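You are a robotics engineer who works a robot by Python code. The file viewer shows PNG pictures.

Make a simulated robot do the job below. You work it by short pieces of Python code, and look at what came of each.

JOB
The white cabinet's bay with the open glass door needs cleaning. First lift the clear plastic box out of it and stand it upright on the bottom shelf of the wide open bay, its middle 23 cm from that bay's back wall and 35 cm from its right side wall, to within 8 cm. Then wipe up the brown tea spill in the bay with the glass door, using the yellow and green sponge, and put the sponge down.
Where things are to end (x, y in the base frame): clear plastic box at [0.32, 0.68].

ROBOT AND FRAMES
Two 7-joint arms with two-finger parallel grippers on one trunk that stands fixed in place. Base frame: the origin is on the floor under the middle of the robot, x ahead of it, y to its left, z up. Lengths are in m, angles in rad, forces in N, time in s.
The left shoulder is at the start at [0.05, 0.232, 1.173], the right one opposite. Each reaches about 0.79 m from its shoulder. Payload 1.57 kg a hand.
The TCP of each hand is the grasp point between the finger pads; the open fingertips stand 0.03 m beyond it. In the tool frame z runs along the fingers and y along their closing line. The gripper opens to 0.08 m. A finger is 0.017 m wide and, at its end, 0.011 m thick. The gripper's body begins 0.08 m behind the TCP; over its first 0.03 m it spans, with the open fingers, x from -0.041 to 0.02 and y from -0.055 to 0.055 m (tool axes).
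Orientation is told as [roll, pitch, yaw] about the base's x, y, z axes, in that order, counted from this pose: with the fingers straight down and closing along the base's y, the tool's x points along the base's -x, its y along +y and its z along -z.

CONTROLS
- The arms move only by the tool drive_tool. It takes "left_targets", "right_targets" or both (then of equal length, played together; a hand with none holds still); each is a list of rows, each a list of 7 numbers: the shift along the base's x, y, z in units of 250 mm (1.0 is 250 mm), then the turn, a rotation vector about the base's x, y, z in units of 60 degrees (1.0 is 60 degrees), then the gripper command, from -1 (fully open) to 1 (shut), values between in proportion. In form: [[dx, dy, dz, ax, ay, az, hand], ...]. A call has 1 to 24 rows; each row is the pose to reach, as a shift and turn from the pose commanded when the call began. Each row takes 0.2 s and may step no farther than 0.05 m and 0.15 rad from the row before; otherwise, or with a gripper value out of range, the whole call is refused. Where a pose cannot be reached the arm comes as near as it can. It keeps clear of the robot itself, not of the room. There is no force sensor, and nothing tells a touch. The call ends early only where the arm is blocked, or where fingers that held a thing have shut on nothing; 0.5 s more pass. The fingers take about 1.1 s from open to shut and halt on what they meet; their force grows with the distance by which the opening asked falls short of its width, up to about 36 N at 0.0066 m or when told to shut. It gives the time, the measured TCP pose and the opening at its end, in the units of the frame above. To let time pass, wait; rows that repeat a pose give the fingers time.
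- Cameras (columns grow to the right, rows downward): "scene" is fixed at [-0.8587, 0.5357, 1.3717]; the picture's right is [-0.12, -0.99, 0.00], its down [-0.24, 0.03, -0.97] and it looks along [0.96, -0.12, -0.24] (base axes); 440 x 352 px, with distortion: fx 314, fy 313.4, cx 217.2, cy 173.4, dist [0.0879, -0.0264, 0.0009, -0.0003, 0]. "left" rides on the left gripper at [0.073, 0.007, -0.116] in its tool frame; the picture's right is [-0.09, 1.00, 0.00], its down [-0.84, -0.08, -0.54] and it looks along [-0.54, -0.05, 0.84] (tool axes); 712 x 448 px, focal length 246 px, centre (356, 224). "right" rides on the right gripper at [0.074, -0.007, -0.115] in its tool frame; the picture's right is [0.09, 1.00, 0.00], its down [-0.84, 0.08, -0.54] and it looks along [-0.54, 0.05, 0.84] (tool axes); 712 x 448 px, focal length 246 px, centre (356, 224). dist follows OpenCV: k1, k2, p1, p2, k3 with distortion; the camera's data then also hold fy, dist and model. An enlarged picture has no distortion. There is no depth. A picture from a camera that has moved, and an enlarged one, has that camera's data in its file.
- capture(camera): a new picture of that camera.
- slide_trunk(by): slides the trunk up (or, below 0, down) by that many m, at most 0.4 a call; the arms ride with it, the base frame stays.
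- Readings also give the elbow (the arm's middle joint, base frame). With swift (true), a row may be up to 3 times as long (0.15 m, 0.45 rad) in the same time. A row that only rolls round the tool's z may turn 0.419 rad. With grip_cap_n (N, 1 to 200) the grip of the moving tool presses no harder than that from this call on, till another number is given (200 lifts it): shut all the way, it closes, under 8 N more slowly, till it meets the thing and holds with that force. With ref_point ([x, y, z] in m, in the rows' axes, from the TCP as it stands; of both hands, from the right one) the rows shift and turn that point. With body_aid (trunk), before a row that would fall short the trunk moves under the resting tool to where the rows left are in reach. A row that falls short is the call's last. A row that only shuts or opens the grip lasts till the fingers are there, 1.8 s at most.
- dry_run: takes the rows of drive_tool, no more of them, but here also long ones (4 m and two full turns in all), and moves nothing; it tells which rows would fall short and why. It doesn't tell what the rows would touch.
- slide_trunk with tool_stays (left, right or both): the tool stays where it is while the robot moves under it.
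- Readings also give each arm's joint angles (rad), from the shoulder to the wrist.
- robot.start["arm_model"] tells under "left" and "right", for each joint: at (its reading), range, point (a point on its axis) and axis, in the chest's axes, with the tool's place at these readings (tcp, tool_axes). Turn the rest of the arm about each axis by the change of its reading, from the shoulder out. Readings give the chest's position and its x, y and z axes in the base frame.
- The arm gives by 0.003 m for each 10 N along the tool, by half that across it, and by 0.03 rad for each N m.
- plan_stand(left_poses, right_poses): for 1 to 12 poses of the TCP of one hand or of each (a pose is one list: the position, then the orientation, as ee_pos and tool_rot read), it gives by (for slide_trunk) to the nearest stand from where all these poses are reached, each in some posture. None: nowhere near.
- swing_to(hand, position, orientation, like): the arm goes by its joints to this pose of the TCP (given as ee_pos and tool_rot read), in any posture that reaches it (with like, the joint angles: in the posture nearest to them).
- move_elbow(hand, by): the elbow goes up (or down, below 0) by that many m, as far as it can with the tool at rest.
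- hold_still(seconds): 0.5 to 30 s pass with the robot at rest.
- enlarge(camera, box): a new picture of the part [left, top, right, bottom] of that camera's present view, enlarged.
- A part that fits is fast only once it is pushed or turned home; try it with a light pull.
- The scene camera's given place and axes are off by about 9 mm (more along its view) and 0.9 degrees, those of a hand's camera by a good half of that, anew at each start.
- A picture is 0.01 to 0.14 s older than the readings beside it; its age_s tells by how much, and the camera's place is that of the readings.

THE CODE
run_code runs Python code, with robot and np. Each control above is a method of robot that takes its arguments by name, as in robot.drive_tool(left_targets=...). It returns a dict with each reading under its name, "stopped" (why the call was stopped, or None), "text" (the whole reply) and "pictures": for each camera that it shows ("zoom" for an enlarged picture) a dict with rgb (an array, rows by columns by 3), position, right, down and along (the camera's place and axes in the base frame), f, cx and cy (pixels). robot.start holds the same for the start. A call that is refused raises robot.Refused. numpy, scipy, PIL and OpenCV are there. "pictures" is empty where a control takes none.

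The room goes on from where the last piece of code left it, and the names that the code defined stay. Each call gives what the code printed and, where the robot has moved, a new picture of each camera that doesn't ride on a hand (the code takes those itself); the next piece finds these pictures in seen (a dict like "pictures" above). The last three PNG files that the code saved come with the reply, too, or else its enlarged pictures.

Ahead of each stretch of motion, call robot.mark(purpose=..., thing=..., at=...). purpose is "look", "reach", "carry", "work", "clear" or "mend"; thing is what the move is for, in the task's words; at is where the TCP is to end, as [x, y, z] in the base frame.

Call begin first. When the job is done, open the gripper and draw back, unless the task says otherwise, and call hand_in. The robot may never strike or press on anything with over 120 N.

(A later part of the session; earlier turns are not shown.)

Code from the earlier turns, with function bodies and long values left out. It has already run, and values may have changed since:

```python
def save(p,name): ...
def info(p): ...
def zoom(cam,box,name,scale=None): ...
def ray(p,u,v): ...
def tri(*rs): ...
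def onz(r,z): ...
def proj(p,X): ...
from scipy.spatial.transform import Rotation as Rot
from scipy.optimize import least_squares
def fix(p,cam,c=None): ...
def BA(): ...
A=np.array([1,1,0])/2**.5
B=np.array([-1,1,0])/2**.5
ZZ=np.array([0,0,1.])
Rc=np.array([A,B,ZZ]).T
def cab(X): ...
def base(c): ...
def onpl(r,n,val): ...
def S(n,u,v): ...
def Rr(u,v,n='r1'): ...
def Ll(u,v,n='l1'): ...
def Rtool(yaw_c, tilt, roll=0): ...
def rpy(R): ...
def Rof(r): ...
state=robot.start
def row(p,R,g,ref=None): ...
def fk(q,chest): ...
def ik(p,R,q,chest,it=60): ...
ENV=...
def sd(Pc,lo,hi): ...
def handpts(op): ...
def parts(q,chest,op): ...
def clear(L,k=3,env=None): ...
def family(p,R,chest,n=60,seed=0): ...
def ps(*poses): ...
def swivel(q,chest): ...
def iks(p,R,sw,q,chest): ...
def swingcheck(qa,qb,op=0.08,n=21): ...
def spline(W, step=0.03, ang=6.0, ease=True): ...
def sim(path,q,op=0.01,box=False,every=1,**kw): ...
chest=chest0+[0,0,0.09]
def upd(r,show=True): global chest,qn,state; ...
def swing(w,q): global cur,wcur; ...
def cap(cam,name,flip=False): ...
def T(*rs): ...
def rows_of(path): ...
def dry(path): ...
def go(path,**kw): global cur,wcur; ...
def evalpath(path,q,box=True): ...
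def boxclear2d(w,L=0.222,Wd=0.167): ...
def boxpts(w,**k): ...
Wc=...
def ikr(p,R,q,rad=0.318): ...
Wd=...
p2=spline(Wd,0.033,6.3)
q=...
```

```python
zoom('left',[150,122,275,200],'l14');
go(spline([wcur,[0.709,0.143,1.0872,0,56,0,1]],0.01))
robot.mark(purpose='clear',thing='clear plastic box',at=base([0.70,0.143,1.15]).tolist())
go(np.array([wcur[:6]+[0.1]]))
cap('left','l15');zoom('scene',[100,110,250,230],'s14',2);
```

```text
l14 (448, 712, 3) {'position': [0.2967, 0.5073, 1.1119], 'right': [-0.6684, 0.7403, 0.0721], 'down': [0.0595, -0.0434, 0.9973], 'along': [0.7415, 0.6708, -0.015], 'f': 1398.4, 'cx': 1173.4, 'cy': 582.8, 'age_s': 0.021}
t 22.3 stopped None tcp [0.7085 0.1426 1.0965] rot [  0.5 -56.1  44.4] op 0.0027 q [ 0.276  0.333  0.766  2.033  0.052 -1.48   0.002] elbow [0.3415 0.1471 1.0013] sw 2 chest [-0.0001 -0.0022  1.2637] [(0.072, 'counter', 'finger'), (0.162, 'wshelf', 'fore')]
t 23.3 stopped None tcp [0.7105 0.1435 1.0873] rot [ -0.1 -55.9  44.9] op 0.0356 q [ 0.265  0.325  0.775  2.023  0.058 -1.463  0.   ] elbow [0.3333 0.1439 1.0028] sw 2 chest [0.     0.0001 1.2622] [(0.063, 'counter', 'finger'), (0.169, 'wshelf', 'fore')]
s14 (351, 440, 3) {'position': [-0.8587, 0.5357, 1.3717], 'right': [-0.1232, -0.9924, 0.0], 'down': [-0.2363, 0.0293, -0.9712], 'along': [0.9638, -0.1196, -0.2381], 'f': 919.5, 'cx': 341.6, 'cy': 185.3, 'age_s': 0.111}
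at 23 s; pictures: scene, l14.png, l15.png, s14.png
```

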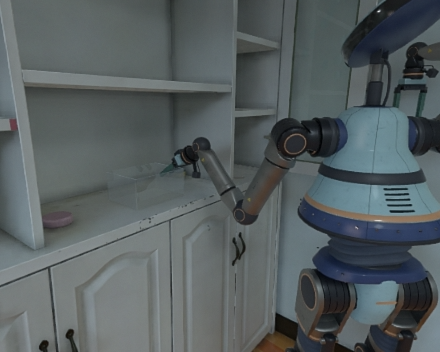

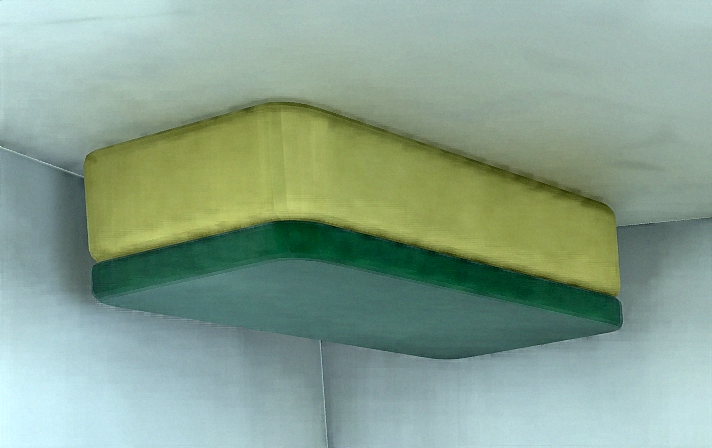

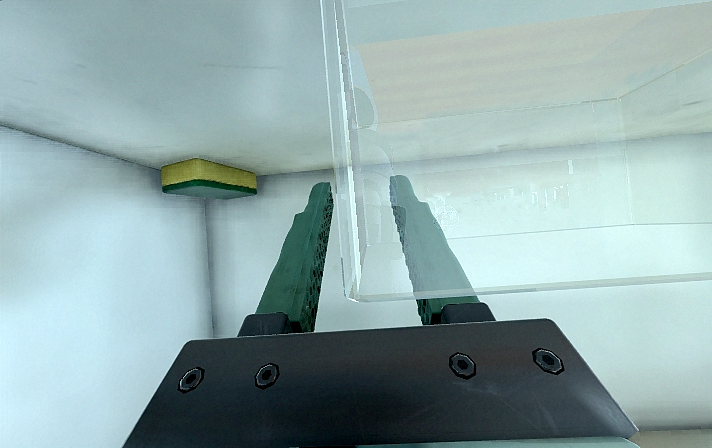

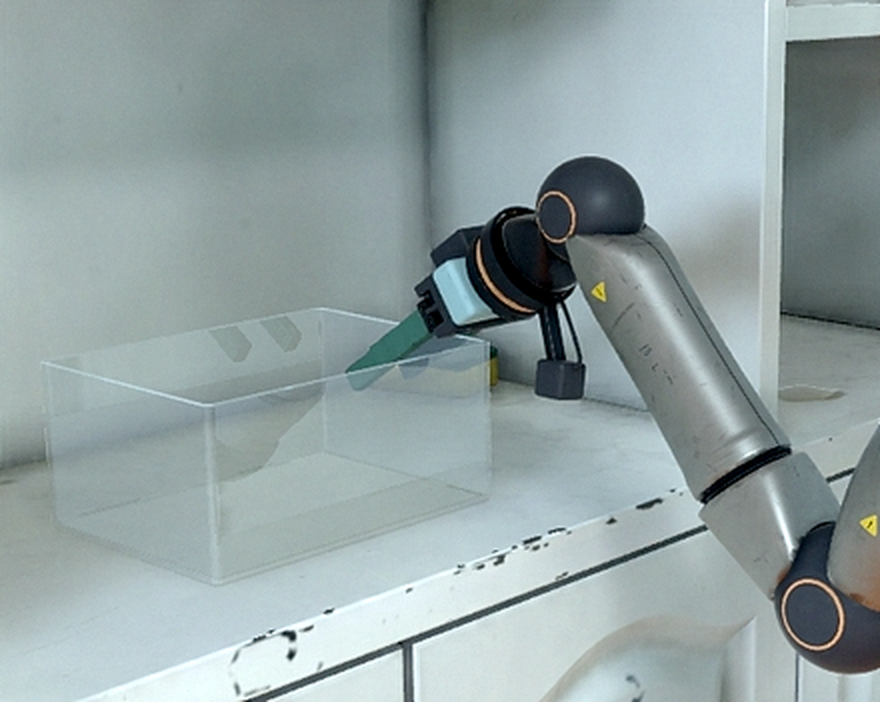

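```python
C=np.array([onz(S('s14',*uv),1.11) for uv in [(42,362),(209,406),(491,342),(323,307)]]);print([cab(c) for c in C],'mid',C.mean(0),cab(C.mean(0)))
# sponge edges: (ray, side, level) side: F,B,L,R ; level 0 bottom, 1 seam, 2 top
E=[(Ll(*uv,'l14'),s,l) for uv,s,l in [((120,308),'R',2),((430,357),'R',2),((470,357),'B',2),((605,334),'B',2),((105,148),'F',0),((255,105),'F',0),((330,111),'L',0),((595,200),'L',0),((105,259),'F',1),((265,223),'F',1),((335,226),'L',1),((600,291),'L',1)]]
E+=[(Ll(*uv,'l6'),s,l) for uv,s,l in [((300,256),'F',0),((490,111),'F',0),((560,101),'L',0),((705,126),'L',0),((365,309),'F',1),((570,166),'F',1),((640,151),'L',1),((705,161),'L',1),((390,354),'R',2),((585,382),'R',2),((630,375),'B',2),((705,329),'B',2)]]
E+=[(S('s2',*uv),s,l) for uv,s,l in [((210,388),'L',0),((420,411),'L',0),((455,405),'F',0),((510,378),'F',0),((210,321),'L',1),((420,341),'L',1),((455,335),'F',1),((510,310),'F',1),((300,261),'R',2),((500,280),'R',2),((205,289),'B',2),((268,264),'B',2)]]
def f(x):
    a,b,th,L,W,h1,h2=x;u=base([np.cos(th),np.sin(th),0]);v=base([-np.sin(th),np.cos(th),0]);c=base([a,b,1.0]);r=[]
    for (o,d),s,l in E:
        ins=0.0007 if l!=1 else 0
        p,t={'F':(c-u*(L/2-ins),v),'B':(c+u*(L/2-ins),v),'L':(c+v*(W/2-ins),u),'R':(c-v*(W/2-ins),u)}[s];p=p+ZZ*[0.0005,h1,h2][l];n=np.cross(d,t);r.append((p-o)@n/np.linalg.norm(n))
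    return np.array(r)*1000
s=least_squares(f,[0.887,-0.048,0.3,0.095,0.062,0.025,0.033]);SP=s.x;print(np.round(SP,4),np.degrees(SP[2]),np.round(s.fun,1))
print('wall',cab(onz(Ll(5,147,'l14'),1)),cab(onz(Ll(80,176,'l14'),1)),cab(onz(Ll(3,94,'l13'),1)),'back',cab(onz(Ll(625,226,'l14'),1)),cab(onz(Ll(705,218,'l14'),1)))
u=np.array([np.cos(SP[2]),np.sin(SP[2])]);v=np.array([-u[1],u[0]]);print([np.round(SP[:2]+i*u*SP[3]/2+j*v*SP[4]/2,4) for i in(-1,1) for j in(1,-1)])
```

```text
[array([0.7932, 0.3712, 1.11  ]), array([0.6232, 0.3714, 1.11  ]), array([0.6224, 0.1464, 1.11  ]), array([0.7973, 0.1421, 1.11  ])] mid [0.31909885 0.68362372 1.11      ] [0.709  0.2578 1.11  ]
[ 0.8877 -0.0499  0.2959  0.0906  0.0629  0.025   0.0333] 16.95262735808414 [-0.3  0.3 -0.2 -0.3 -1.  -0.6 -1.6 -1.5 -0.  -0.2 -0.9 -0.5  0.6  0.6  0.5  0.9  1.5  1.   0.4  0.8 -0.1  0.   1.1  1.3 -1.  -1.1 -0.5 -1.   0.  -0.7 -0.1 -0.5  0.3  0.1 -1.  -1.4]
wall [ 0.8506 -0.1068  1.    ] [ 0.8704 -0.1076  1.    ] [ 0.7324 -0.1073  1.    ] back [ 0.9437 -0.016   1.    ] [0.9432 0.0064 1.    ]
[array([ 0.8352, -0.0331]), array([ 0.8536, -0.0932]), array([ 0.9219, -0.0066]), array([ 0.9402, -0.0668])]
at 23 s; pictures: none, as the robot has not moved
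```

```python
from scipy.optimize import differential_evolution
def handpts(op):
    L=[]
    for s in(1,-1):
        for z in np.linspace(0.03,-0.08,23):
            th=0.011 if z>-0.003 else 0.0155
            for x in(-0.0085,0.0085):
                for y in(op/2,op/2+th):L.append(('finger',[x,s*y,z],0))
        for x in(-0.013,0.013):L.append(('body',[x,s*(op/2+0.0155),-0.095],0))
    for z in(-0.08,-0.1,-0.122):
        for x in(-0.041,-0.01,0.02):
            for y in np.linspace(-0.043,0.043,5):L.append(('body',[x,y,z],0))
    for z in(-0.135,-0.15,-0.18):L.append(('flange',[0,0,z],0.036))
    L.append(('wrist',[0,0,-0.21],0.04))
    L.append(('cam',[0.081,0.007,-0.13],0.021))
    return L
HP=handpts(0.08);HPp=np.array([p for n,p,r in HP]);HPr=np.array([r for n,p,r in HP]);isf=np.array([n=='finger' for n,p,r in HP]);side=np.sign(HPp[:,1])
Rs=Rot.from_euler('z',SP[2]).as_matrix()
def gm(x):
    R=Rc.T@Rtool(*x[3:6]);P=np.array(x[:3])+HPp@R.T
    Q=(P-[SP[0],SP[1],1.0])@Rs
    ds=(sd(Q,[-SP[3]/2,-SP[4]/2,-0.05],[SP[3]/2,SP[4]/2,0.033])-HPr).min()
    dw=np.minimum(np.minimum(P[:,1]+0.1045,0.944-P[:,0]),P[:,2]-1.0)-HPr
    ins=isf&(np.abs(Q[:,0])<0.04)&(np.abs(HPp[:,1])<0.041)
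    dep=[1.033-P[ins&(side==s),2].min() if (ins&(side==s)).any() else -0.1 for s in(1,-1)]
    W_=np.array(x[:3])-0.21*R[:,2];reach=np.linalg.norm(W_[:2]-[0.1994,0.1287])
    y=Rs.T@R[:,1]
    return ds,dw[isf].min(),dw[~isf].min(),dep,reach,np.degrees(np.arcsin(y[2])),np.degrees(np.arctan2(-y[0],y[1]))
for dmin,rmax in [(0.012,0.55),(0.012,0.565),(0.018,0.55),(0.018,0.565),(0.024,0.565)]:
    def cost(x):
        ds,df,db,dep,reach,lean,mis=gm(x)
        return -min(ds,df,db-0.006)+5*max(0,dmin-min(dep))+5*max(0,reach-rmax)+0.001*max(0,abs(lean)-10)
    s=differential_evolution(cost,[(0.85,0.93),(-0.065,-0.02),(1.02,1.06),(-30,25),(35,62),(-40,40)],seed=1,maxiter=150,popsize=15,tol=1e-4,polish=False)
    print(dmin,rmax,np.round(s.x,4),[np.round(g,4) for g in gm(s.x)])
```

```text
0.012 0.55 [  0.8924  -0.0426   1.0388  -3.7951  52.7938 -12.5877] [np.float64(0.0041), np.float64(0.0052), np.float64(0.0101), array([0.0259, 0.012 ]), np.float64(0.55), np.float64(-9.9958), np.float64(-13.0578)]
0.012 0.565 [ 0.9074 -0.0398  1.0412 -2.2623 52.5883 -8.4528] [np.float64(0.0051), np.float64(0.0051), np.float64(0.0111), array([0.0122, 0.012 ]), np.float64(0.565), np.float64(-6.7049), np.float64(-14.056)]
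0.018 0.55 [ 0.9042 -0.0421  1.0323 -2.1715 58.9983 -8.9495] [np.float64(0.0027), np.float64(0.0029), np.float64(0.0087), array([0.0235, 0.018 ]), np.float64(0.55), np.float64(-7.6627), np.float64(-14.4868)]
0.018 0.565 [ 0.9085 -0.0407  1.0352 -2.0687 53.3221 -8.0648] [np.float64(0.0039), np.float64(0.0039), np.float64(0.0099), array([0.018, 0.018]), np.float64(0.565), np.float64(-6.4604), np.float64(-14.1835)]
0.024 0.565 [ 0.8993 -0.0441  1.032  -3.2061 49.3859 -5.6006] [np.float64(0.0022), np.float64(0.0023), np.float64(0.0082), array([0.0299, 0.024 ]), np.float64(0.565), np.float64(-4.2486), np.float64(-16.5063)]
at 23 s; pictures: none, as the robot has not moved
```

```python
def cost(x):
    ds,df,db,dep,reach,lean,mis=gm(x)
    return -min(ds,df,db-0.006)+5*max(0,0.012-min(dep))+5*max(0,reach-0.553)+0.001*max(0,abs(lean)-7)
s=differential_evolution(cost,[(0.85,0.93),(-0.065,-0.02),(1.02,1.06),(-30,25),(35,62),(-40,40)],seed=2,maxiter=200,popsize=15,tol=1e-4,polish=False)
print(np.round(s.x,4),[np.round(g,4) for g in gm(s.x)]);ws=list(np.round(s.x,4))+[-1]
ENV['boxR']=([0.622,0.141,1],[0.797,0.147,1.111]);ENV['boxF']=([0.622,0.141,1],[0.628,0.372,1.111]);ENV['boxB']=([0.791,0.141,1],[0.797,0.372,1.111])
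pre=[ws[0]-0.015,ws[1]+0.008,ws[2]+0.04]+ws[3:]
We=[wcur,[0.702,0.143,1.145,0,56,0,0.1],[0.72,0.105,1.165,-1,56,-1,-0.2],[0.80,0.015,1.135,-3,54,-5,-1],pre]
p3=spline(We,0.033);sim(np.r_[p3,[ws]],qn,0.08);print(dry(np.r_[p3,[ws]]))
```

```text
[ 0.9077 -0.0403  1.0392 -2.1151 58.8895 -7.5035] [np.float64(0.0047), np.float64(0.0047), np.float64(0.0107), array([0.0132, 0.012 ]), np.float64(0.553), np.float64(-6.4193), np.float64(-15.1744)]
0 [ 0.706  0.143  1.101  0.    56.   ] [ 0.29  0.34  0.77  2.05  0.05 -1.51  0.01] 0.0 sw 2 [(0.018, 'boxF', 'body'), (0.018, 'boxR', 'body')] 
1 [ 0.703  0.143  1.125  0.    56.   ] [ 0.33  0.38  0.75  2.07  0.05 -1.59  0.01] 0.0 sw 2 [(0.036, 'boxR', 'finger'), (0.042, 'boxF', 'body')] 
2 [ 0.702  0.142  1.149 -0.031 56.   ] [ 0.39  0.43  0.73  2.08  0.05 -1.67  0.01] 0.0 sw 2 [(0.037, 'boxR', 'finger'), (0.063, 'boxF', 'cam')] 
3 [ 0.715  0.114  1.164 -0.78  56.   ] [ 0.48  0.45  0.63  2.02  0.01 -1.68  0.06] 0.0 sw 2 [(0.029, 'boxR', 'finger'), (0.062, 'boxB', 'finger')] 
4 [ 0.731  0.088  1.164 -1.443 55.836] [ 0.53  0.44  0.55  1.94 -0.04 -1.65  0.11] 0.0 sw 3 [(0.028, 'boxR', 'finger'), (0.048, 'boxB', 'finger')] 
5 [ 0.75   0.063  1.157 -2.112 55.216] [ 0.59  0.42  0.48  1.84 -0.07 -1.59  0.15] 0.0 sw 2 [(0.035, 'boxR', 'finger'), (0.04, 'boxB', 'finger')] 
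6 [ 0.772  0.04   1.148 -2.678 54.485] [ 0.65  0.41  0.43  1.71 -0.1  -1.52  0.19] 0.0 sw 2 [(0.053, 'boxB', 'finger'), (0.053, 'boxR', 'finger')] 
7 [ 0.794  0.02   1.138 -2.983 54.027] [ 0.71  0.4   0.39  1.58 -0.13 -1.44  0.23] 0.0 sw 1 [(0.067, 'div', 'finger'), (0.069, 'boxB', 'finger')] 
8 [ 0.816  0.004  1.127 -2.981 54.229] [ 0.76  0.39  0.37  1.44 -0.16 -1.35  0.26] 0.0 sw 1 [(0.051, 'div', 'finger'), (0.083, 'boxB', 'finger')] 
9 [ 0.84  -0.011  1.113 -2.869 55.202] [ 0.81  0.39  0.34  1.29 -0.19 -1.22  0.31] 0.0 sw 0 [(0.037, 'div', 'finger'), (0.075, 'back', 'finger')] 
10 [ 0.865 -0.023  1.098 -2.607 56.778] [ 0.86  0.39  0.32  1.11 -0.23 -1.07  0.36] 0.0 sw 0 [(0.025, 'div', 'finger'), (0.049, 'back', 'finger')] 
11 [ 0.883 -0.029  1.086 -2.308 58.146] [ 0.91  0.4   0.3   0.97 -0.27 -0.95  0.41] 0.0 sw -1 [(0.018, 'div', 'finger'), (0.03, 'back', 'finger')] 
12 [ 0.893 -0.032  1.079 -2.115 58.89 ] [ 0.94  0.4   0.29  0.88 -0.29 -0.89  0.44] 0.0 sw -1 [(0.015, 'div', 'finger'), (0.021, 'back', 'finger')] 
13 [ 0.908 -0.04   1.039 -2.115 58.89 ] [ 1.01  0.42  0.27  0.61 -0.36 -0.69  0.53] 0.0 sw -1 [(0.006, 'back', 'finger'), (0.007, 'div', 'finger')] 
every row is in reach
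at 23 s; pictures: scene
```

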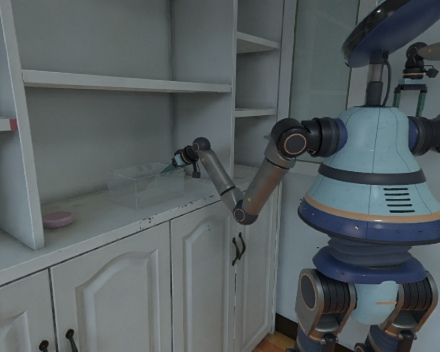

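```python
print('cam bottom',cab(onpl(S('s14',560,398),B,0.15)),'tcp z',state['left_ee_pos'][2])
ws=[0.894,-0.0425,1.040,-3.7,52.5,-12,-1];print([np.round(g,4) for g in gm(ws)])
pre=[0.884,-0.038,1.075]+ws[3:]
We=[wcur,[0.702,0.143,1.145,0,56,0,0.1],[0.72,0.105,1.165,-1,56,-2,-0.2],[0.80,0.012,1.135,-3,54,-8,-1],pre]
p3=spline(We,0.033);sim(p3,qn,0.08,every=2);print(dry(np.r_[p3,[ws]]))
robot.mark(purpose='reach',thing='yellow and green sponge',at=base(ws[:3]).tolist())
go(p3);cap('left','l16');zoom('left',[230,70,470,220],'l17');zoom('scene',[150,135,222,193],'s15',2);
```

```text
cam bottom [0.5572 0.15   1.0832] tcp z 1.0873
[np.float64(0.0037), np.float64(0.0062), np.float64(0.01), array([0.0245, 0.0113]), np.float64(0.5522), np.float64(-9.4942), np.float64(-13.2797)]
0 [ 0.706  0.143  1.101  0.    56.   ] [ 0.29  0.34  0.77  2.05  0.05 -1.51  0.01] 0.0 sw 2 [(0.018, 'boxF', 'body'), (0.018, 'boxR', 'body')] 
2 [ 0.702  0.142  1.148 -0.029 56.   ] [ 0.39  0.43  0.73  2.08  0.05 -1.67  0.01] 0.0 sw 2 [(0.037, 'boxR', 'finger'), (0.063, 'boxF', 'cam')] 
4 [ 0.731  0.088  1.164 -1.402 55.89 ] [ 0.54  0.43  0.55  1.94 -0.04 -1.64  0.12] 0.0 sw 2 [(0.027, 'boxR', 'finger'), (0.048, 'boxB', 'finger')] 
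6 [ 0.771  0.039  1.149 -2.485 54.797] [ 0.65  0.39  0.44  1.72 -0.12 -1.52  0.22] 0.0 sw 1 [(0.053, 'boxB', 'finger'), (0.053, 'boxR', 'finger')] 
8 [ 0.814  0.002  1.128 -3.169 53.722] [ 0.77  0.38  0.38  1.45 -0.17 -1.36  0.3 ] 0.0 sw -1 [(0.049, 'div', 'finger'), (0.085, 'boxB', 'finger')] 
10 [ 0.859 -0.027  1.096 -3.595 52.898] [ 0.9   0.38  0.34  1.1  -0.22 -1.15  0.39] 0.0 sw -2 [(0.02, 'div', 'finger'), (0.054, 'back', 'finger')] 
12 [ 0.884 -0.038  1.075 -3.7   52.5  ] [ 0.99  0.4   0.32  0.85 -0.25 -0.99  0.44] 0.0 sw -3 [(0.009, 'div', 'finger'), (0.029, 'back', 'finger')] 
every row is in reach
t 26.2 stopped None tcp [ 0.8842 -0.0388  1.0746] rot [-15.  -51.1  60.5] op 0.0793 q [ 0.99   0.393  0.319  0.853 -0.262 -0.99   0.442] elbow [0.452  0.0479 1.1305] sw -4 chest [-0.0001 -0.0001  1.2622] [(0.009, 'div', 'finger'), (0.029, 'back', 'finger')]
l17 (448, 712, 3) {'position': [0.553, 0.5014, 1.0859], 'right': [-0.7101, 0.6982, -0.0906], 'down': [-0.0076, 0.1211, 0.9926], 'along': [0.7041, 0.7056, -0.0807], 'f': 728.3, 'cx': 373.8, 'cy': 458.4, 'age_s': 0.043}
s15 (351, 440, 3) {'position': [-0.8587, 0.5357, 1.3717], 'right': [-0.1232, -0.9924, 0.0], 'down': [-0.2363, 0.0293, -0.9712], 'along': [0.9638, -0.1196, -0.2381], 'f': 1897.3, 'cx': 407.5, 'cy': 231.9, 'age_s': 0.071}
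at 26 s; pictures: scene, l16.png, l17.png, s15.png
```

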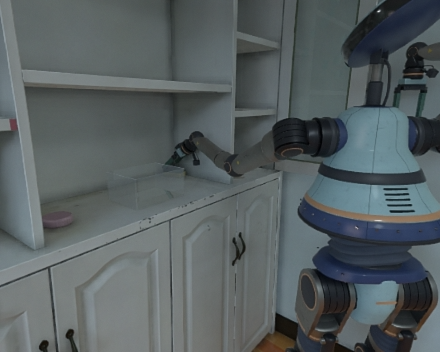

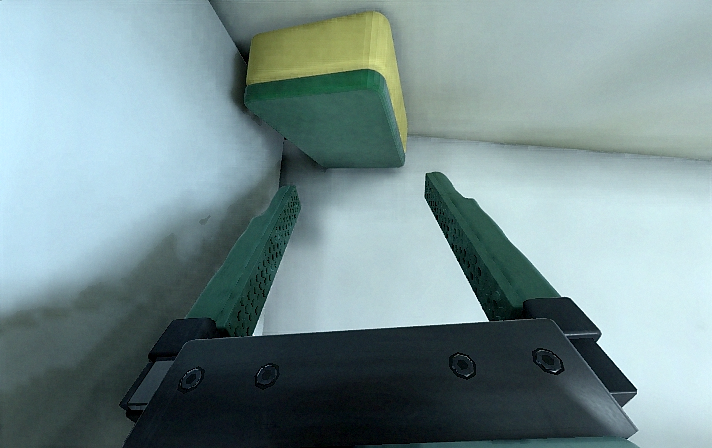

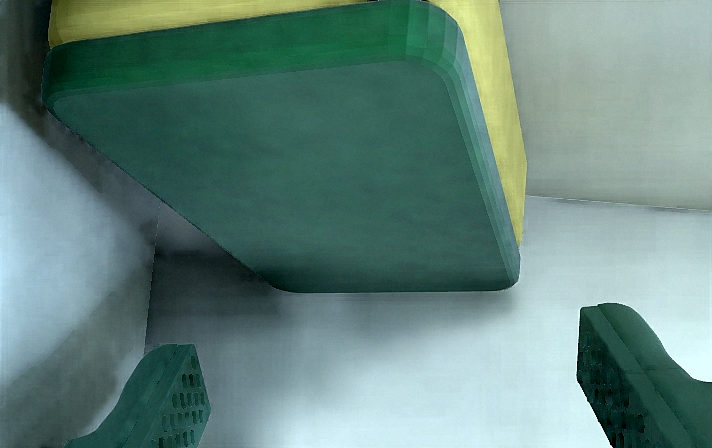

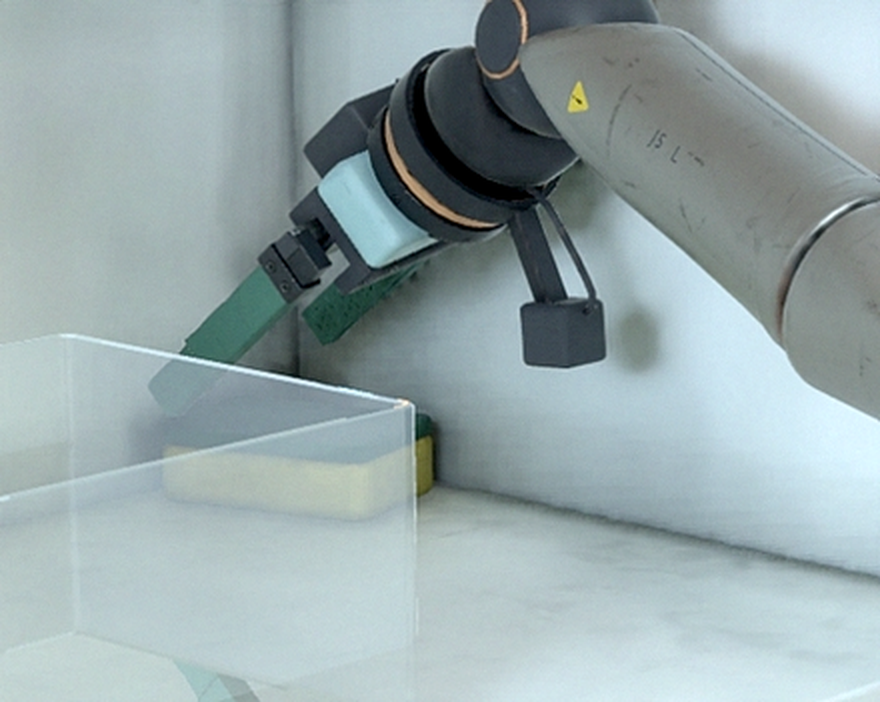

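```python
E0=E
E1=[(Ll(*uv,'l17'),s,l) for uv,s,l in [((70,130),'R',2),((260,277),'R',2),((300,293),'B',2),((490,291),'B',2),((70,42),'F',1),((360,4),'F',1),((466,40),'L',1),((516,240),'L',1),((500,5),'L',0),((526,155),'L',0)]]
E1+=[(Ll(*uv,'l16'),s,l) for uv,s,l in [((262,33),'F',0),((365,12),'F',0)]]
E=E0+E1*4
s=least_squares(f,SP);SP=s.x;print(np.round(SP,4),np.degrees(SP[2]),np.round(s.fun[-10:],1));Rs=Rot.from_euler('z',SP[2]).as_matrix()
print('wall',cab(onz(Ll(210,1,'l16'),1)),cab(onz(Ll(240,52,'l16'),1)),'back',cab(onz(Ll(420,136,'l16'),1)),cab(onz(Ll(700,159,'l16'),1)),'corner',cab(onpl(Ll(150,310,'l17'),A,0.944)))
Rt=Rof(state['left_tool_rot']);t=np.array(state['left_ee_pos'])
for sy,uv in((1,(581,307)),(-1,(194,345))):
    o,d=Ll(*uv,'l17');p=onpl((o,d),Rt[:,2],Rt[:,2]@t+0.03);print('tip in tool',np.round(Rt.T@(p-t),4))
for db_ in(-0.002,0,0.002):
    x=list(ws);x[1]+=db_;print(db_,[np.round(g,4) for g in gm(x)])
```

```text
[ 0.886  -0.0512  0.2955  0.0909  0.0625  0.025   0.0328] 16.931772797061782 [ 0.9  1.   0.7  0.8 -0.4 -0.4 -0.1 -0.   0.3  0.4]
wall [ 0.8378 -0.104   1.    ] [ 0.8632 -0.1041  1.    ] back [0.9362 0.0042 1.    ] [0.9343 0.2229 1.    ] corner [ 0.944  -0.1042  1.0379]
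tip in tool [0.0106 0.0432 0.03  ]
tip in tool [ 0.01   -0.0395  0.03  ]
-0.002 [np.float64(0.0028), np.float64(0.0042), np.float64(0.008), array([0.0245, 0.0113]), np.float64(0.5528), np.float64(-9.4942), np.float64(-13.2589)]
0 [np.float64(0.004), np.float64(0.0062), np.float64(0.01), array([0.0245, 0.0113]), np.float64(0.5522), np.float64(-9.4942), np.float64(-13.2589)]
0.002 [np.float64(0.0021), np.float64(0.0067), np.float64(0.012), array([0.0245, 0.0113]), np.float64(0.5516), np.float64(-9.4942), np.float64(-13.2589)]
at 26 s; pictures: none, as the robot has not moved
```

```python
ws=[0.893,-0.0438,1.0395,-3.7,52.5,-12,-1]
go(spline([wcur,[0.891,-0.043,1.058]+ws[3:],ws],0.014));cap('left','l18');zoom('scene',[150,135,222,193],'s16',2);
```

```text
t 27.5 stopped None tcp [ 0.8931 -0.0444  1.0388] rot [-15.1 -50.6  60.7] op 0.0793 q [ 1.019  0.403  0.309  0.675 -0.286 -0.853  0.489] elbow [0.4556 0.0418 1.1378] sw -4 chest [-0.0001 -0.0002  1.2622] [(0.004, 'counter', 'finger'), (0.004, 'div', 'finger')]
s16 (351, 440, 3) {'position': [-0.8587, 0.5357, 1.3717], 'right': [-0.1232, -0.9924, 0.0], 'down': [-0.2363, 0.0293, -0.9712], 'along': [0.9638, -0.1196, -0.2381], 'f': 1897.3, 'cx': 407.5, 'cy': 231.9, 'age_s': 0.085}
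at 28 s; pictures: scene, l18.png, s16.png
```

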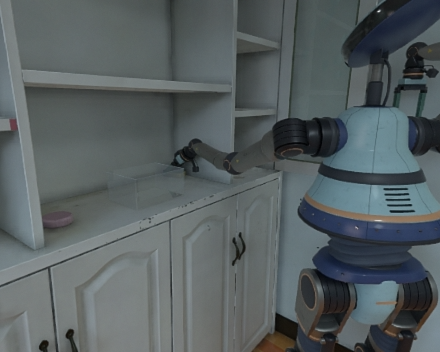

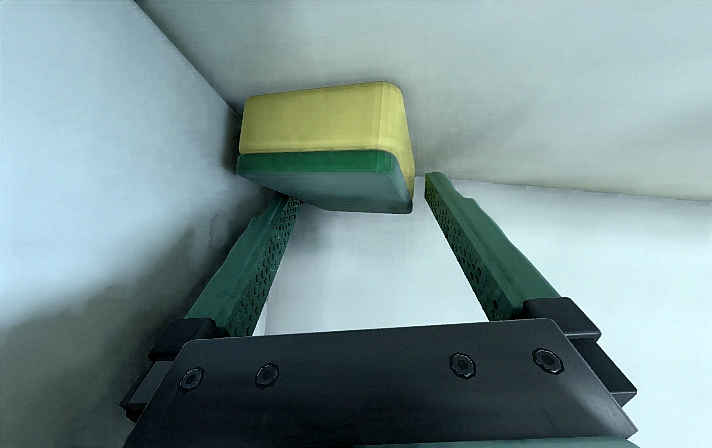

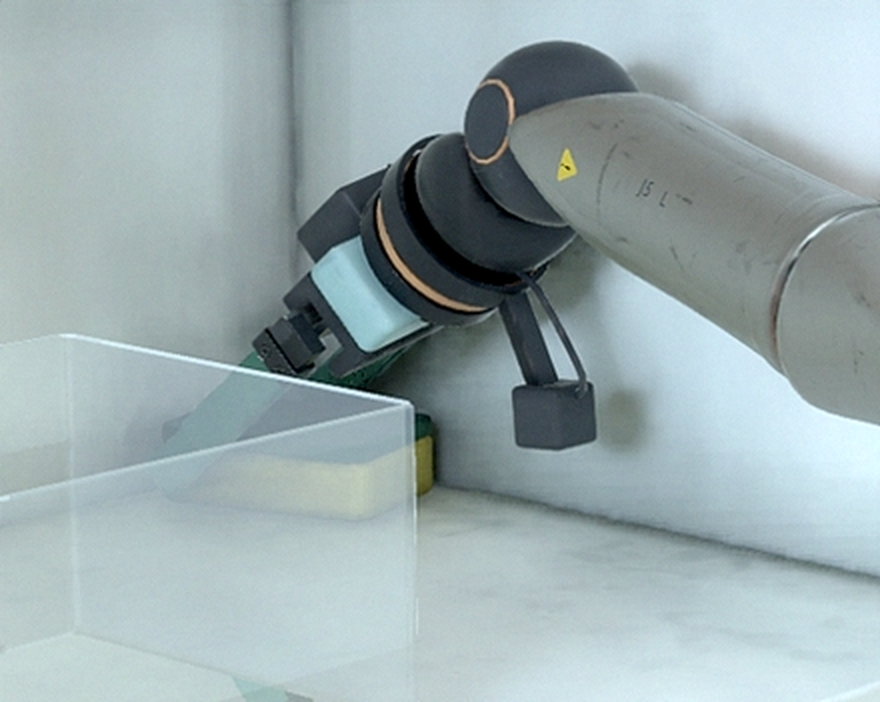

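```python
p4=spline([wcur,[0.889,-0.034,1.0375,1,52.5,-6,-0.93],[0.885,-0.024,1.036,7,52.5,0,-0.82]],0.01,5)
sim(p4,qn,0.078)
go(np.r_[p4,[list(p4[-1][:6])+[1]]],grip_cap_n=22);cap('left','l19');zoom('scene',[150,135,222,193],'s17',2);
```

```text
0 [ 0.892 -0.042  1.039 -2.9   52.5  ] [ 1.01  0.4   0.3   0.69 -0.3  -0.86  0.49] 0.0 sw -3 [(0.006, 'div', 'finger'), (0.007, 'counter', 'finger')] 
1 [ 0.891 -0.038  1.038 -1.236 52.5  ] [ 1.    0.4   0.29  0.7  -0.32 -0.87  0.49] 0.0 sw -2 [(0.007, 'counter', 'finger'), (0.01, 'div', 'finger')] 
2 [ 0.889 -0.033  1.037  1.285 52.5  ] [ 1.    0.4   0.28  0.71 -0.35 -0.89  0.51] 0.0 sw -1 [(0.009, 'counter', 'finger'), (0.012, 'div', 'body')] 
3 [ 0.887 -0.029  1.037  3.981 52.5  ] [ 0.99  0.4   0.26  0.72 -0.39 -0.91  0.53] 0.0 sw -1 [(0.01, 'counter', 'finger'), (0.014, 'div', 'body')] 
4 [ 0.886 -0.026  1.036  5.973 52.5  ] [ 0.99  0.4   0.25  0.71 -0.42 -0.93  0.54] 0.0 sw 0 [(0.011, 'counter', 'finger'), (0.014, 'div', 'body')] 
5 [ 0.885 -0.024  1.036  7.    52.5  ] [ 0.99  0.4   0.24  0.71 -0.43 -0.94  0.55] 0.0 sw 0 [(0.011, 'counter', 'finger'), (0.015, 'div', 'body')] 
t 31.9 stopped None tcp [ 0.8847 -0.025   1.0396] rot [ -0.3 -52.9  52. ] op 0.0229 q [ 0.988  0.398  0.244  0.726 -0.428 -0.937  0.546] elbow [0.4489 0.0452 1.1285] sw 0 chest [-0.0004 -0.0011  1.2619] [(0.013, 'counter', 'finger'), (0.018, 'div', 'wrist')]
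s17 (351, 440, 3) {'position': [-0.8587, 0.5357, 1.3717], 'right': [-0.1232, -0.9924, 0.0], 'down': [-0.2363, 0.0293, -0.9712], 'along': [0.9638, -0.1196, -0.2381], 'f': 1897.3, 'cx': 407.5, 'cy': 231.9, 'age_s': 0.092}
at 32 s; pictures: scene, l19.png, s17.png
```

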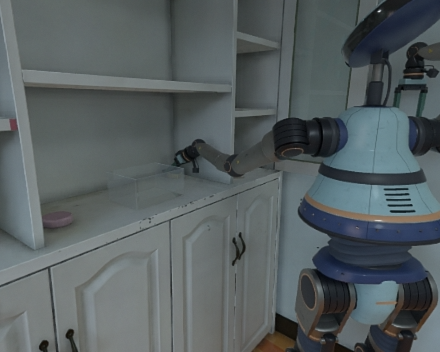

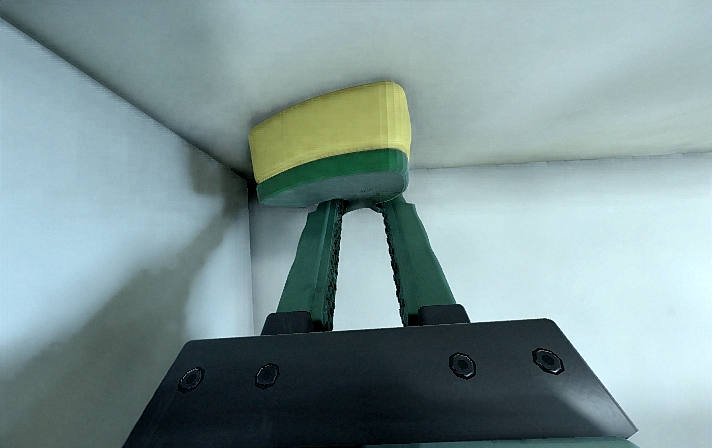

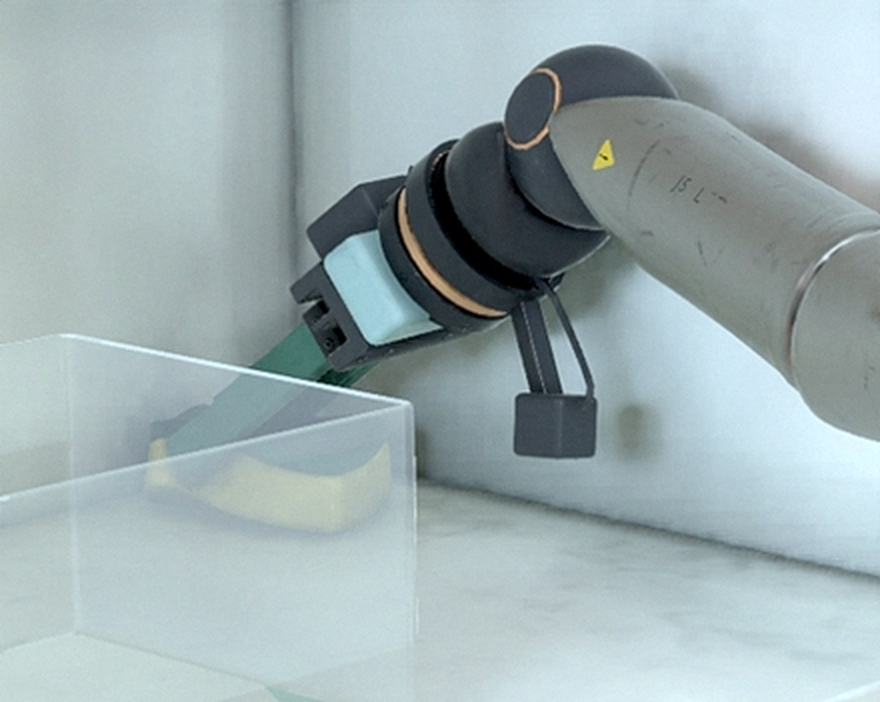

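```python
go(np.array([wcur[:6]+[-0.1]]));cap('left','l20');zoom('scene',[150,135,222,193],'s18',2);
```

```text
t 32.5 stopped None tcp [ 0.883  -0.0245  1.0368] rot [  0.3 -52.8  51.5] op 0.0453 q [ 0.986  0.398  0.241  0.723 -0.433 -0.937  0.55 ] elbow [0.4523 0.0467 1.1308] sw 0 chest [-0.0001 -0.0008  1.2619] [(0.011, 'counter', 'finger'), (0.018, 'div', 'wrist')]
s18 (351, 440, 3) {'position': [-0.8587, 0.5357, 1.3717], 'right': [-0.1232, -0.9924, 0.0], 'down': [-0.2363, 0.0293, -0.9712], 'along': [0.9638, -0.1196, -0.2381], 'f': 1897.3, 'cx': 407.5, 'cy': 231.9, 'age_s': 0.073}
at 33 s; pictures: scene, l20.png, s18.png
```

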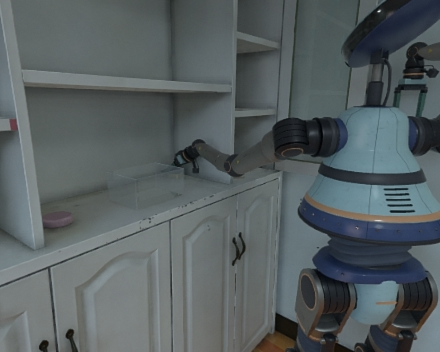

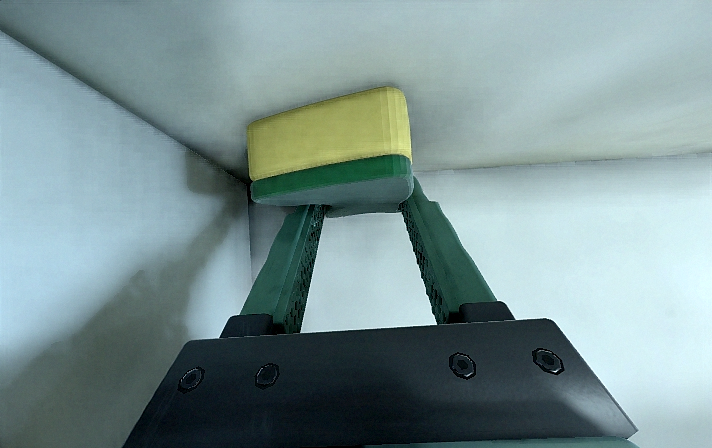

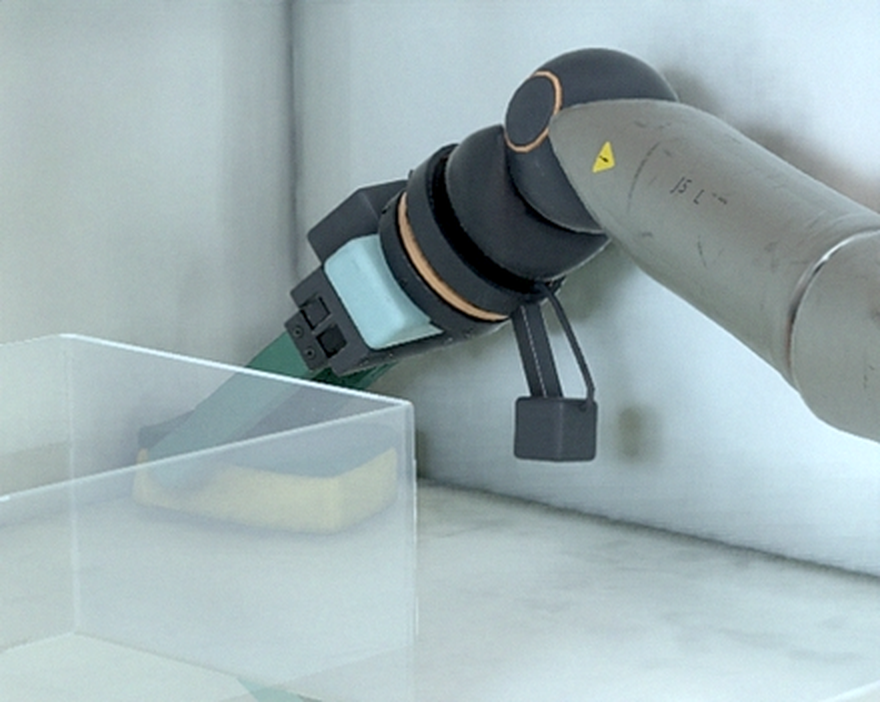

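```python
zoom('right',[520,255,660,345],'r8');zoom('scene',[226,152,282,196],'s19',2);
g=-0.1
Wf=[wcur,[0.86,-0.018,1.068,5,54,0,g],[0.72,-0.01,1.085,2,57,0,g],[0.585,-0.022,1.085,2,59,0,g],[0.51,-0.065,1.085,0,60,0,g],[0.488,-0.13,1.085,-4,60,0,g],[0.51,-0.205,1.08,-10,57,0,g],[0.565,-0.236,1.062,-15,52.5,0,g]]
p5=spline(Wf,0.036);sim(p5,qn,0.045);print(len(p5),dry(p5))
```

```text
r8 (448, 712, 3) {'position': [0.2279, -0.3046, 1.4383], 'right': [-0.0913, 0.9958, -0.0003], 'down': [0.8366, 0.0768, 0.5424], 'along': [0.5401, 0.0492, -0.8401], 'f': 1222.1, 'cx': -808.8, 'cy': -154.3, 'age_s': 0.052}
s19 (351, 440, 3) {'position': [-0.8587, 0.5357, 1.3717], 'right': [-0.1232, -0.9924, 0.0], 'down': [-0.2363, 0.0293, -0.9712], 'along': [0.9638, -0.1196, -0.2381], 'f': 2475.5, 'cx': -69.4, 'cy': 170.6, 'age_s': 0.073}
0 [ 0.879 -0.022  1.048  6.34  52.977] [ 0.95  0.39  0.26  0.82 -0.4  -0.99  0.51] 0.0 sw 1 [(0.022, 'div', 'wrist'), (0.023, 'counter', 'finger')] 
1 [ 0.864 -0.019  1.066  5.185 53.843] [ 0.88  0.38  0.28  1.01 -0.36 -1.08  0.44] 0.0 sw 1 [(0.029, 'div', 'wrist'), (0.042, 'counter', 'finger')] 
2 [ 0.836 -0.016  1.074  4.094 54.758] [ 0.77  0.36  0.3   1.23 -0.33 -1.17  0.4 ] 0.0 sw 2 [(0.035, 'div', 'wrist'), (0.05, 'counter', 'finger')] 
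3 [ 0.803 -0.013  1.08   3.128 55.531] [ 0.66  0.32  0.31  1.45 -0.31 -1.27  0.37] 0.0 sw 3 [(0.041, 'div', 'wrist'), (0.056, 'counter', 'finger')] 
4 [ 0.766 -0.011  1.083  2.396 56.207] [ 0.56  0.28  0.32  1.64 -0.31 -1.35  0.36] 0.0 sw 3 [(0.044, 'div', 'body'), (0.06, 'counter', 'finger')] 
5 [ 0.73  -0.01   1.085  2.023 56.822] [ 0.47  0.24  0.31  1.81 -0.32 -1.41  0.35] 0.0 sw 4 [(0.046, 'div', 'body'), (0.061, 'counter', 'finger')] 
6 [ 0.696 -0.01   1.085  2.    57.402] [ 0.39  0.2   0.3   1.95 -0.36 -1.47  0.36] 0.0 sw 4 [(0.046, 'div', 'body'), (0.062, 'counter', 'finger')] 
7 [ 0.661 -0.012  1.085  2.    57.933] [ 0.32  0.15  0.26  2.08 -0.4  -1.52  0.37] 0.0 sw 3 [(0.045, 'div', 'body'), (0.062, 'counter', 'finger')] 
8 [ 0.627 -0.016  1.085  2.    58.422] [ 0.26  0.11  0.21  2.2  -0.46 -1.56  0.38] 0.0 sw 3 [(0.043, 'div', 'body'), (0.062, 'counter', 'finger')] 
9 [ 0.594 -0.021  1.085  2.    58.878] [ 0.19  0.06  0.14  2.3  -0.54 -1.59  0.4 ] 0.0 sw 2 [(0.044, 'div', 'finger'), (0.062, 'counter', 'finger')] 
10 [ 0.561 -0.029  1.085  1.774 59.36 ] [ 0.14  0.01  0.05  2.38 -0.63 -1.62  0.42] 0.0 sw 0 [(0.041, 'div', 'finger'), (0.062, 'counter', 'finger')] 
11 [ 0.528 -0.047  1.085  0.915 59.836] [ 0.1  -0.04 -0.08  2.42 -0.75 -1.64  0.45] 0.0 sw -2 [(0.037, 'div', 'finger'), (0.063, 'counter', 'finger')] 
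12 [ 0.507 -0.07   1.085 -0.239 60.   ] [ 0.09 -0.08 -0.19  2.41 -0.85 -1.66  0.48] 0.0 sw -3 [(0.051, 'div', 'finger'), (0.065, 'counter', 'finger')] 
13 [ 0.493 -0.101  1.085 -2.116 60.   ] [ 0.12 -0.12 -0.28  2.35 -0.91 -1.66  0.51] 0.0 sw -5 [(0.066, 'div', 'finger'), (0.07, 'counter', 'finger')] 
14 [ 0.488 -0.136  1.085 -4.401 59.971] [ 0.17 -0.15 -0.33  2.27 -0.93 -1.65  0.53] 0.0 sw -5 [(0.067, 'div', 'finger'), (0.071, 'counter', 'finger')] 
15 [ 0.495 -0.172  1.083 -6.967 58.946] [ 0.24 -0.18 -0.33  2.15 -0.89 -1.63  0.54] 0.0 sw -5 [(0.061, 'div', 'finger'), (0.066, 'counter', 'finger')] 
16 [ 0.508 -0.202  1.08  -9.676 57.212] [ 0.32 -0.2  -0.29  2.04 -0.83 -1.61  0.53] 0.0 sw -5 [(0.058, 'counter', 'finger'), (0.064, 'div', 'finger')] 
17 [  0.529  -0.222   1.074 -12.278  55.224] [ 0.39 -0.2  -0.23  1.94 -0.74 -1.57  0.51] 0.0 sw -5 [(0.05, 'counter', 'finger'), (0.071, 'div', 'finger')] 
18 [  0.552  -0.232   1.066 -14.094  53.461] [ 0.45 -0.18 -0.17  1.86 -0.65 -1.53  0.48] 0.0 sw -5 [(0.042, 'counter', 'finger'), (0.072, 'div', 'finger')] 
19 [  0.565  -0.236   1.062 -15.     52.5  ] [ 0.47 -0.16 -0.14  1.82 -0.61 -1.51  0.47] 0.0 sw -5 [(0.037, 'counter', 'finger'), (0.072, 'div', 'finger')] 
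20 every row is in reach
at 33 s; pictures: scene, r8.png, s19.png
```

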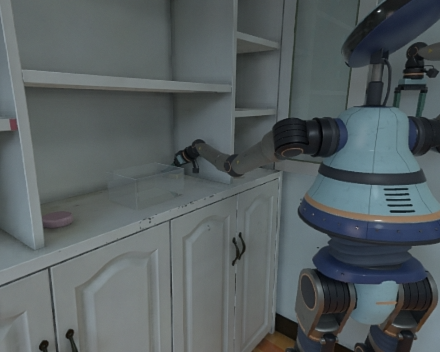

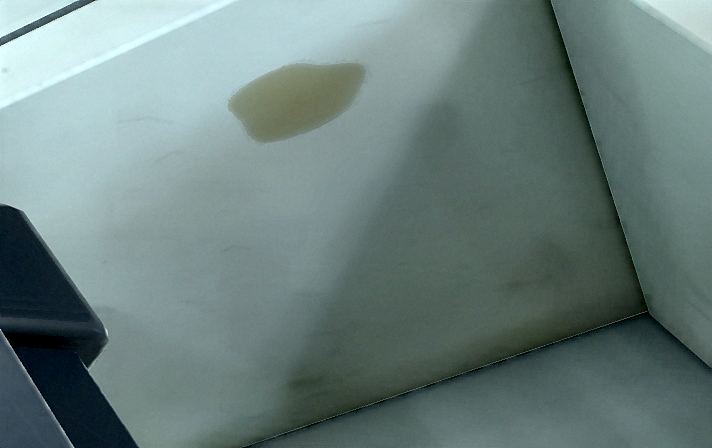

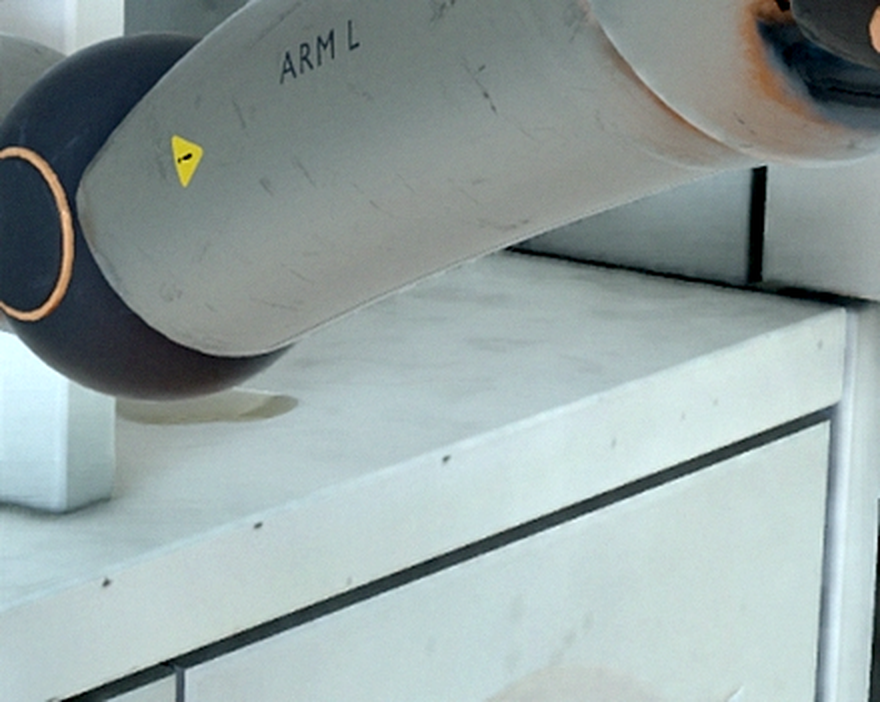

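```python
print('spill',[cab(onz(Rr(*uv,'r8'),1))[:2] for uv in [(228,105),(250,81),(295,64),(362,64),(362,88),(330,122),(262,143),(247,132)]])
Wf=[wcur,[0.86,-0.016,1.068,5,54,0,g],[0.72,-0.004,1.085,2,56,0,g],[0.585,-0.014,1.085,3,57,0,g],[0.503,-0.06,1.085,1,57,0,g],[0.48,-0.13,1.085,-4,57,0,g],[0.505,-0.208,1.08,-10,55,0,g],[0.555,-0.236,1.062,-15,52.5,0,g]]
p5=spline(Wf,0.036);t_=dry(p5);print(len(p5),t_)
if t_.startswith('every'):
    robot.mark(purpose='carry',thing='yellow and green sponge',at=base(Wf[-1][:3]).tolist())
    go(p5);cap('left','l21');zoom('right',[520,235,660,325],'r9');zoom('scene',[226,145,286,193],'s20',2)
```

```text
spill [array([ 0.615 , -0.2654]), array([ 0.6045, -0.2524]), array([ 0.6064, -0.2324]), array([ 0.6272, -0.2074]), array([ 0.6448, -0.2112]), array([ 0.6604, -0.2293]), array([ 0.6546, -0.2597]), array([ 0.6413, -0.2634])]
20 every row is in reach
t 36.9 stopped None tcp [ 0.5555 -0.2346  1.0622] rot [  0.3 -52.6  29.9] op 0.0452 q [ 0.494  0.    -0.304  1.843 -0.496 -1.627  0.632] elbow [0.3038 0.015  1.0137] sw 8 chest [-0.001  0.     1.263] [(0.037, 'counter', 'finger'), (0.074, 'div', 'finger')]
r9 (448, 712, 3) {'position': [0.2279, -0.3027, 1.4377], 'right': [-0.0935, 0.9956, 0.001], 'down': [0.8373, 0.0781, 0.5411], 'along': [0.5386, 0.0514, -0.8409], 'f': 1222.1, 'cx': -808.8, 'cy': -54.8, 'age_s': 0.042}
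s20 (351, 440, 3) {'position': [-0.8587, 0.5357, 1.3717], 'right': [-0.1232, -0.9924, 0.0], 'down': [-0.2363, 0.0293, -0.9712], 'along': [0.9638, -0.1196, -0.2381], 'f': 2291.2, 'cx': -62.1, 'cy': 207.3, 'age_s': 0.13}
at 37 s; pictures: scene, l21.png, r9.png, s20.png
```

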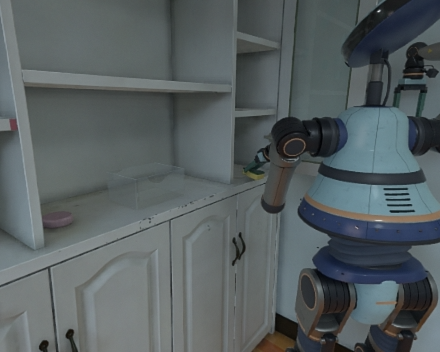

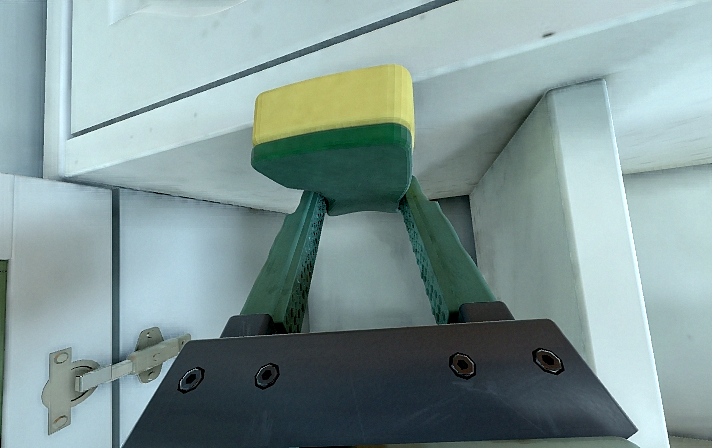

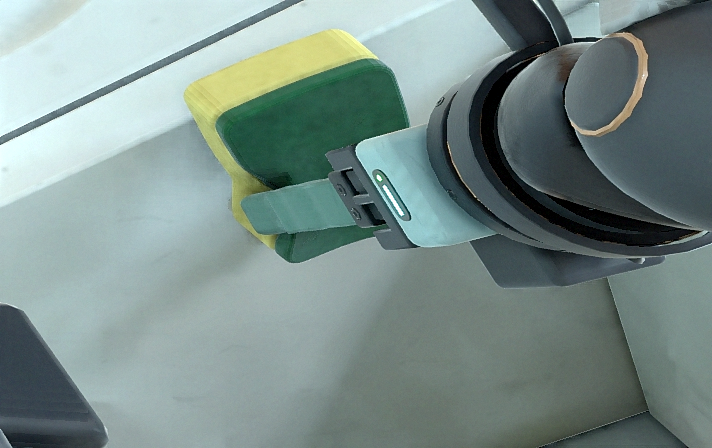

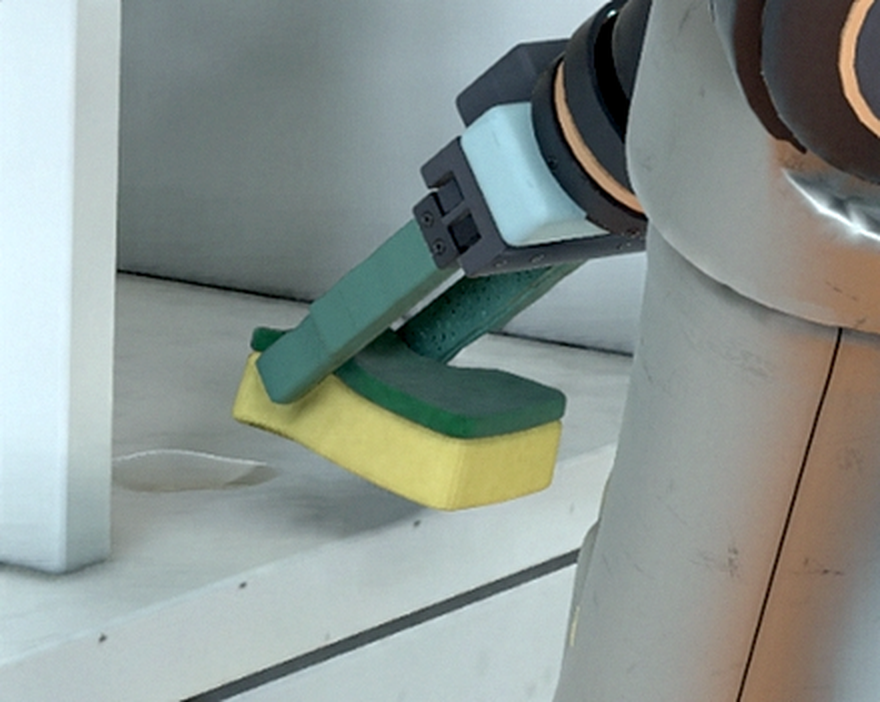

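```python
print('FL',T(S('s20',448,509),Ll(398,65,'l21'),Rr(336,28,'r9')))
print('FR',T(S('s20',551,487),Ll(258,97,'l21'),Rr(184,92,'r9')))
print('BL top',T(S('s20',256,328),Ll(398,211,'l21')),'BR top',T(Rr(296,263,'r9'),Ll(330,216,'l21')))
for b_ in(-0.21,-0.22):print('BL bottom',cab(onpl(S('s20',235,417),B,b_)),'under finger',cab(onpl(S('s20',285,436),B,b_)),'finger tip',cab(onpl(S('s20',277,403),B,b_)))
print('BR bottom',[cab(onz(Rr(233,215,'r9'),z)) for z in(1.025,1.03)])
```

```text
FL (array([ 0.5098, -0.2017,  1.0157]), [0.0008, 0.0025, 0.0022])
FR (array([ 0.5087, -0.2609,  1.0122]), [0.001, 0.0011, 0.0005])
BL top (array([ 0.5981, -0.2212,  1.0569]), [0.0006, 0.0006]) BR top (array([ 0.5839, -0.2651,  1.0573]), [0.0017, 0.0017])
BL bottom [ 0.5978 -0.21    1.0298] under finger [ 0.5781 -0.21    1.0265] finger tip [ 0.5816 -0.21    1.0369]
BL bottom [ 0.6047 -0.22    1.0269] under finger [ 0.5848 -0.22    1.0237] finger tip [ 0.5883 -0.22    1.0342]
BR bottom [array([ 0.5861, -0.2685,  1.025 ]), array([ 0.5784, -0.2699,  1.03  ])]
at 37 s; pictures: none, as the robot has not moved
```

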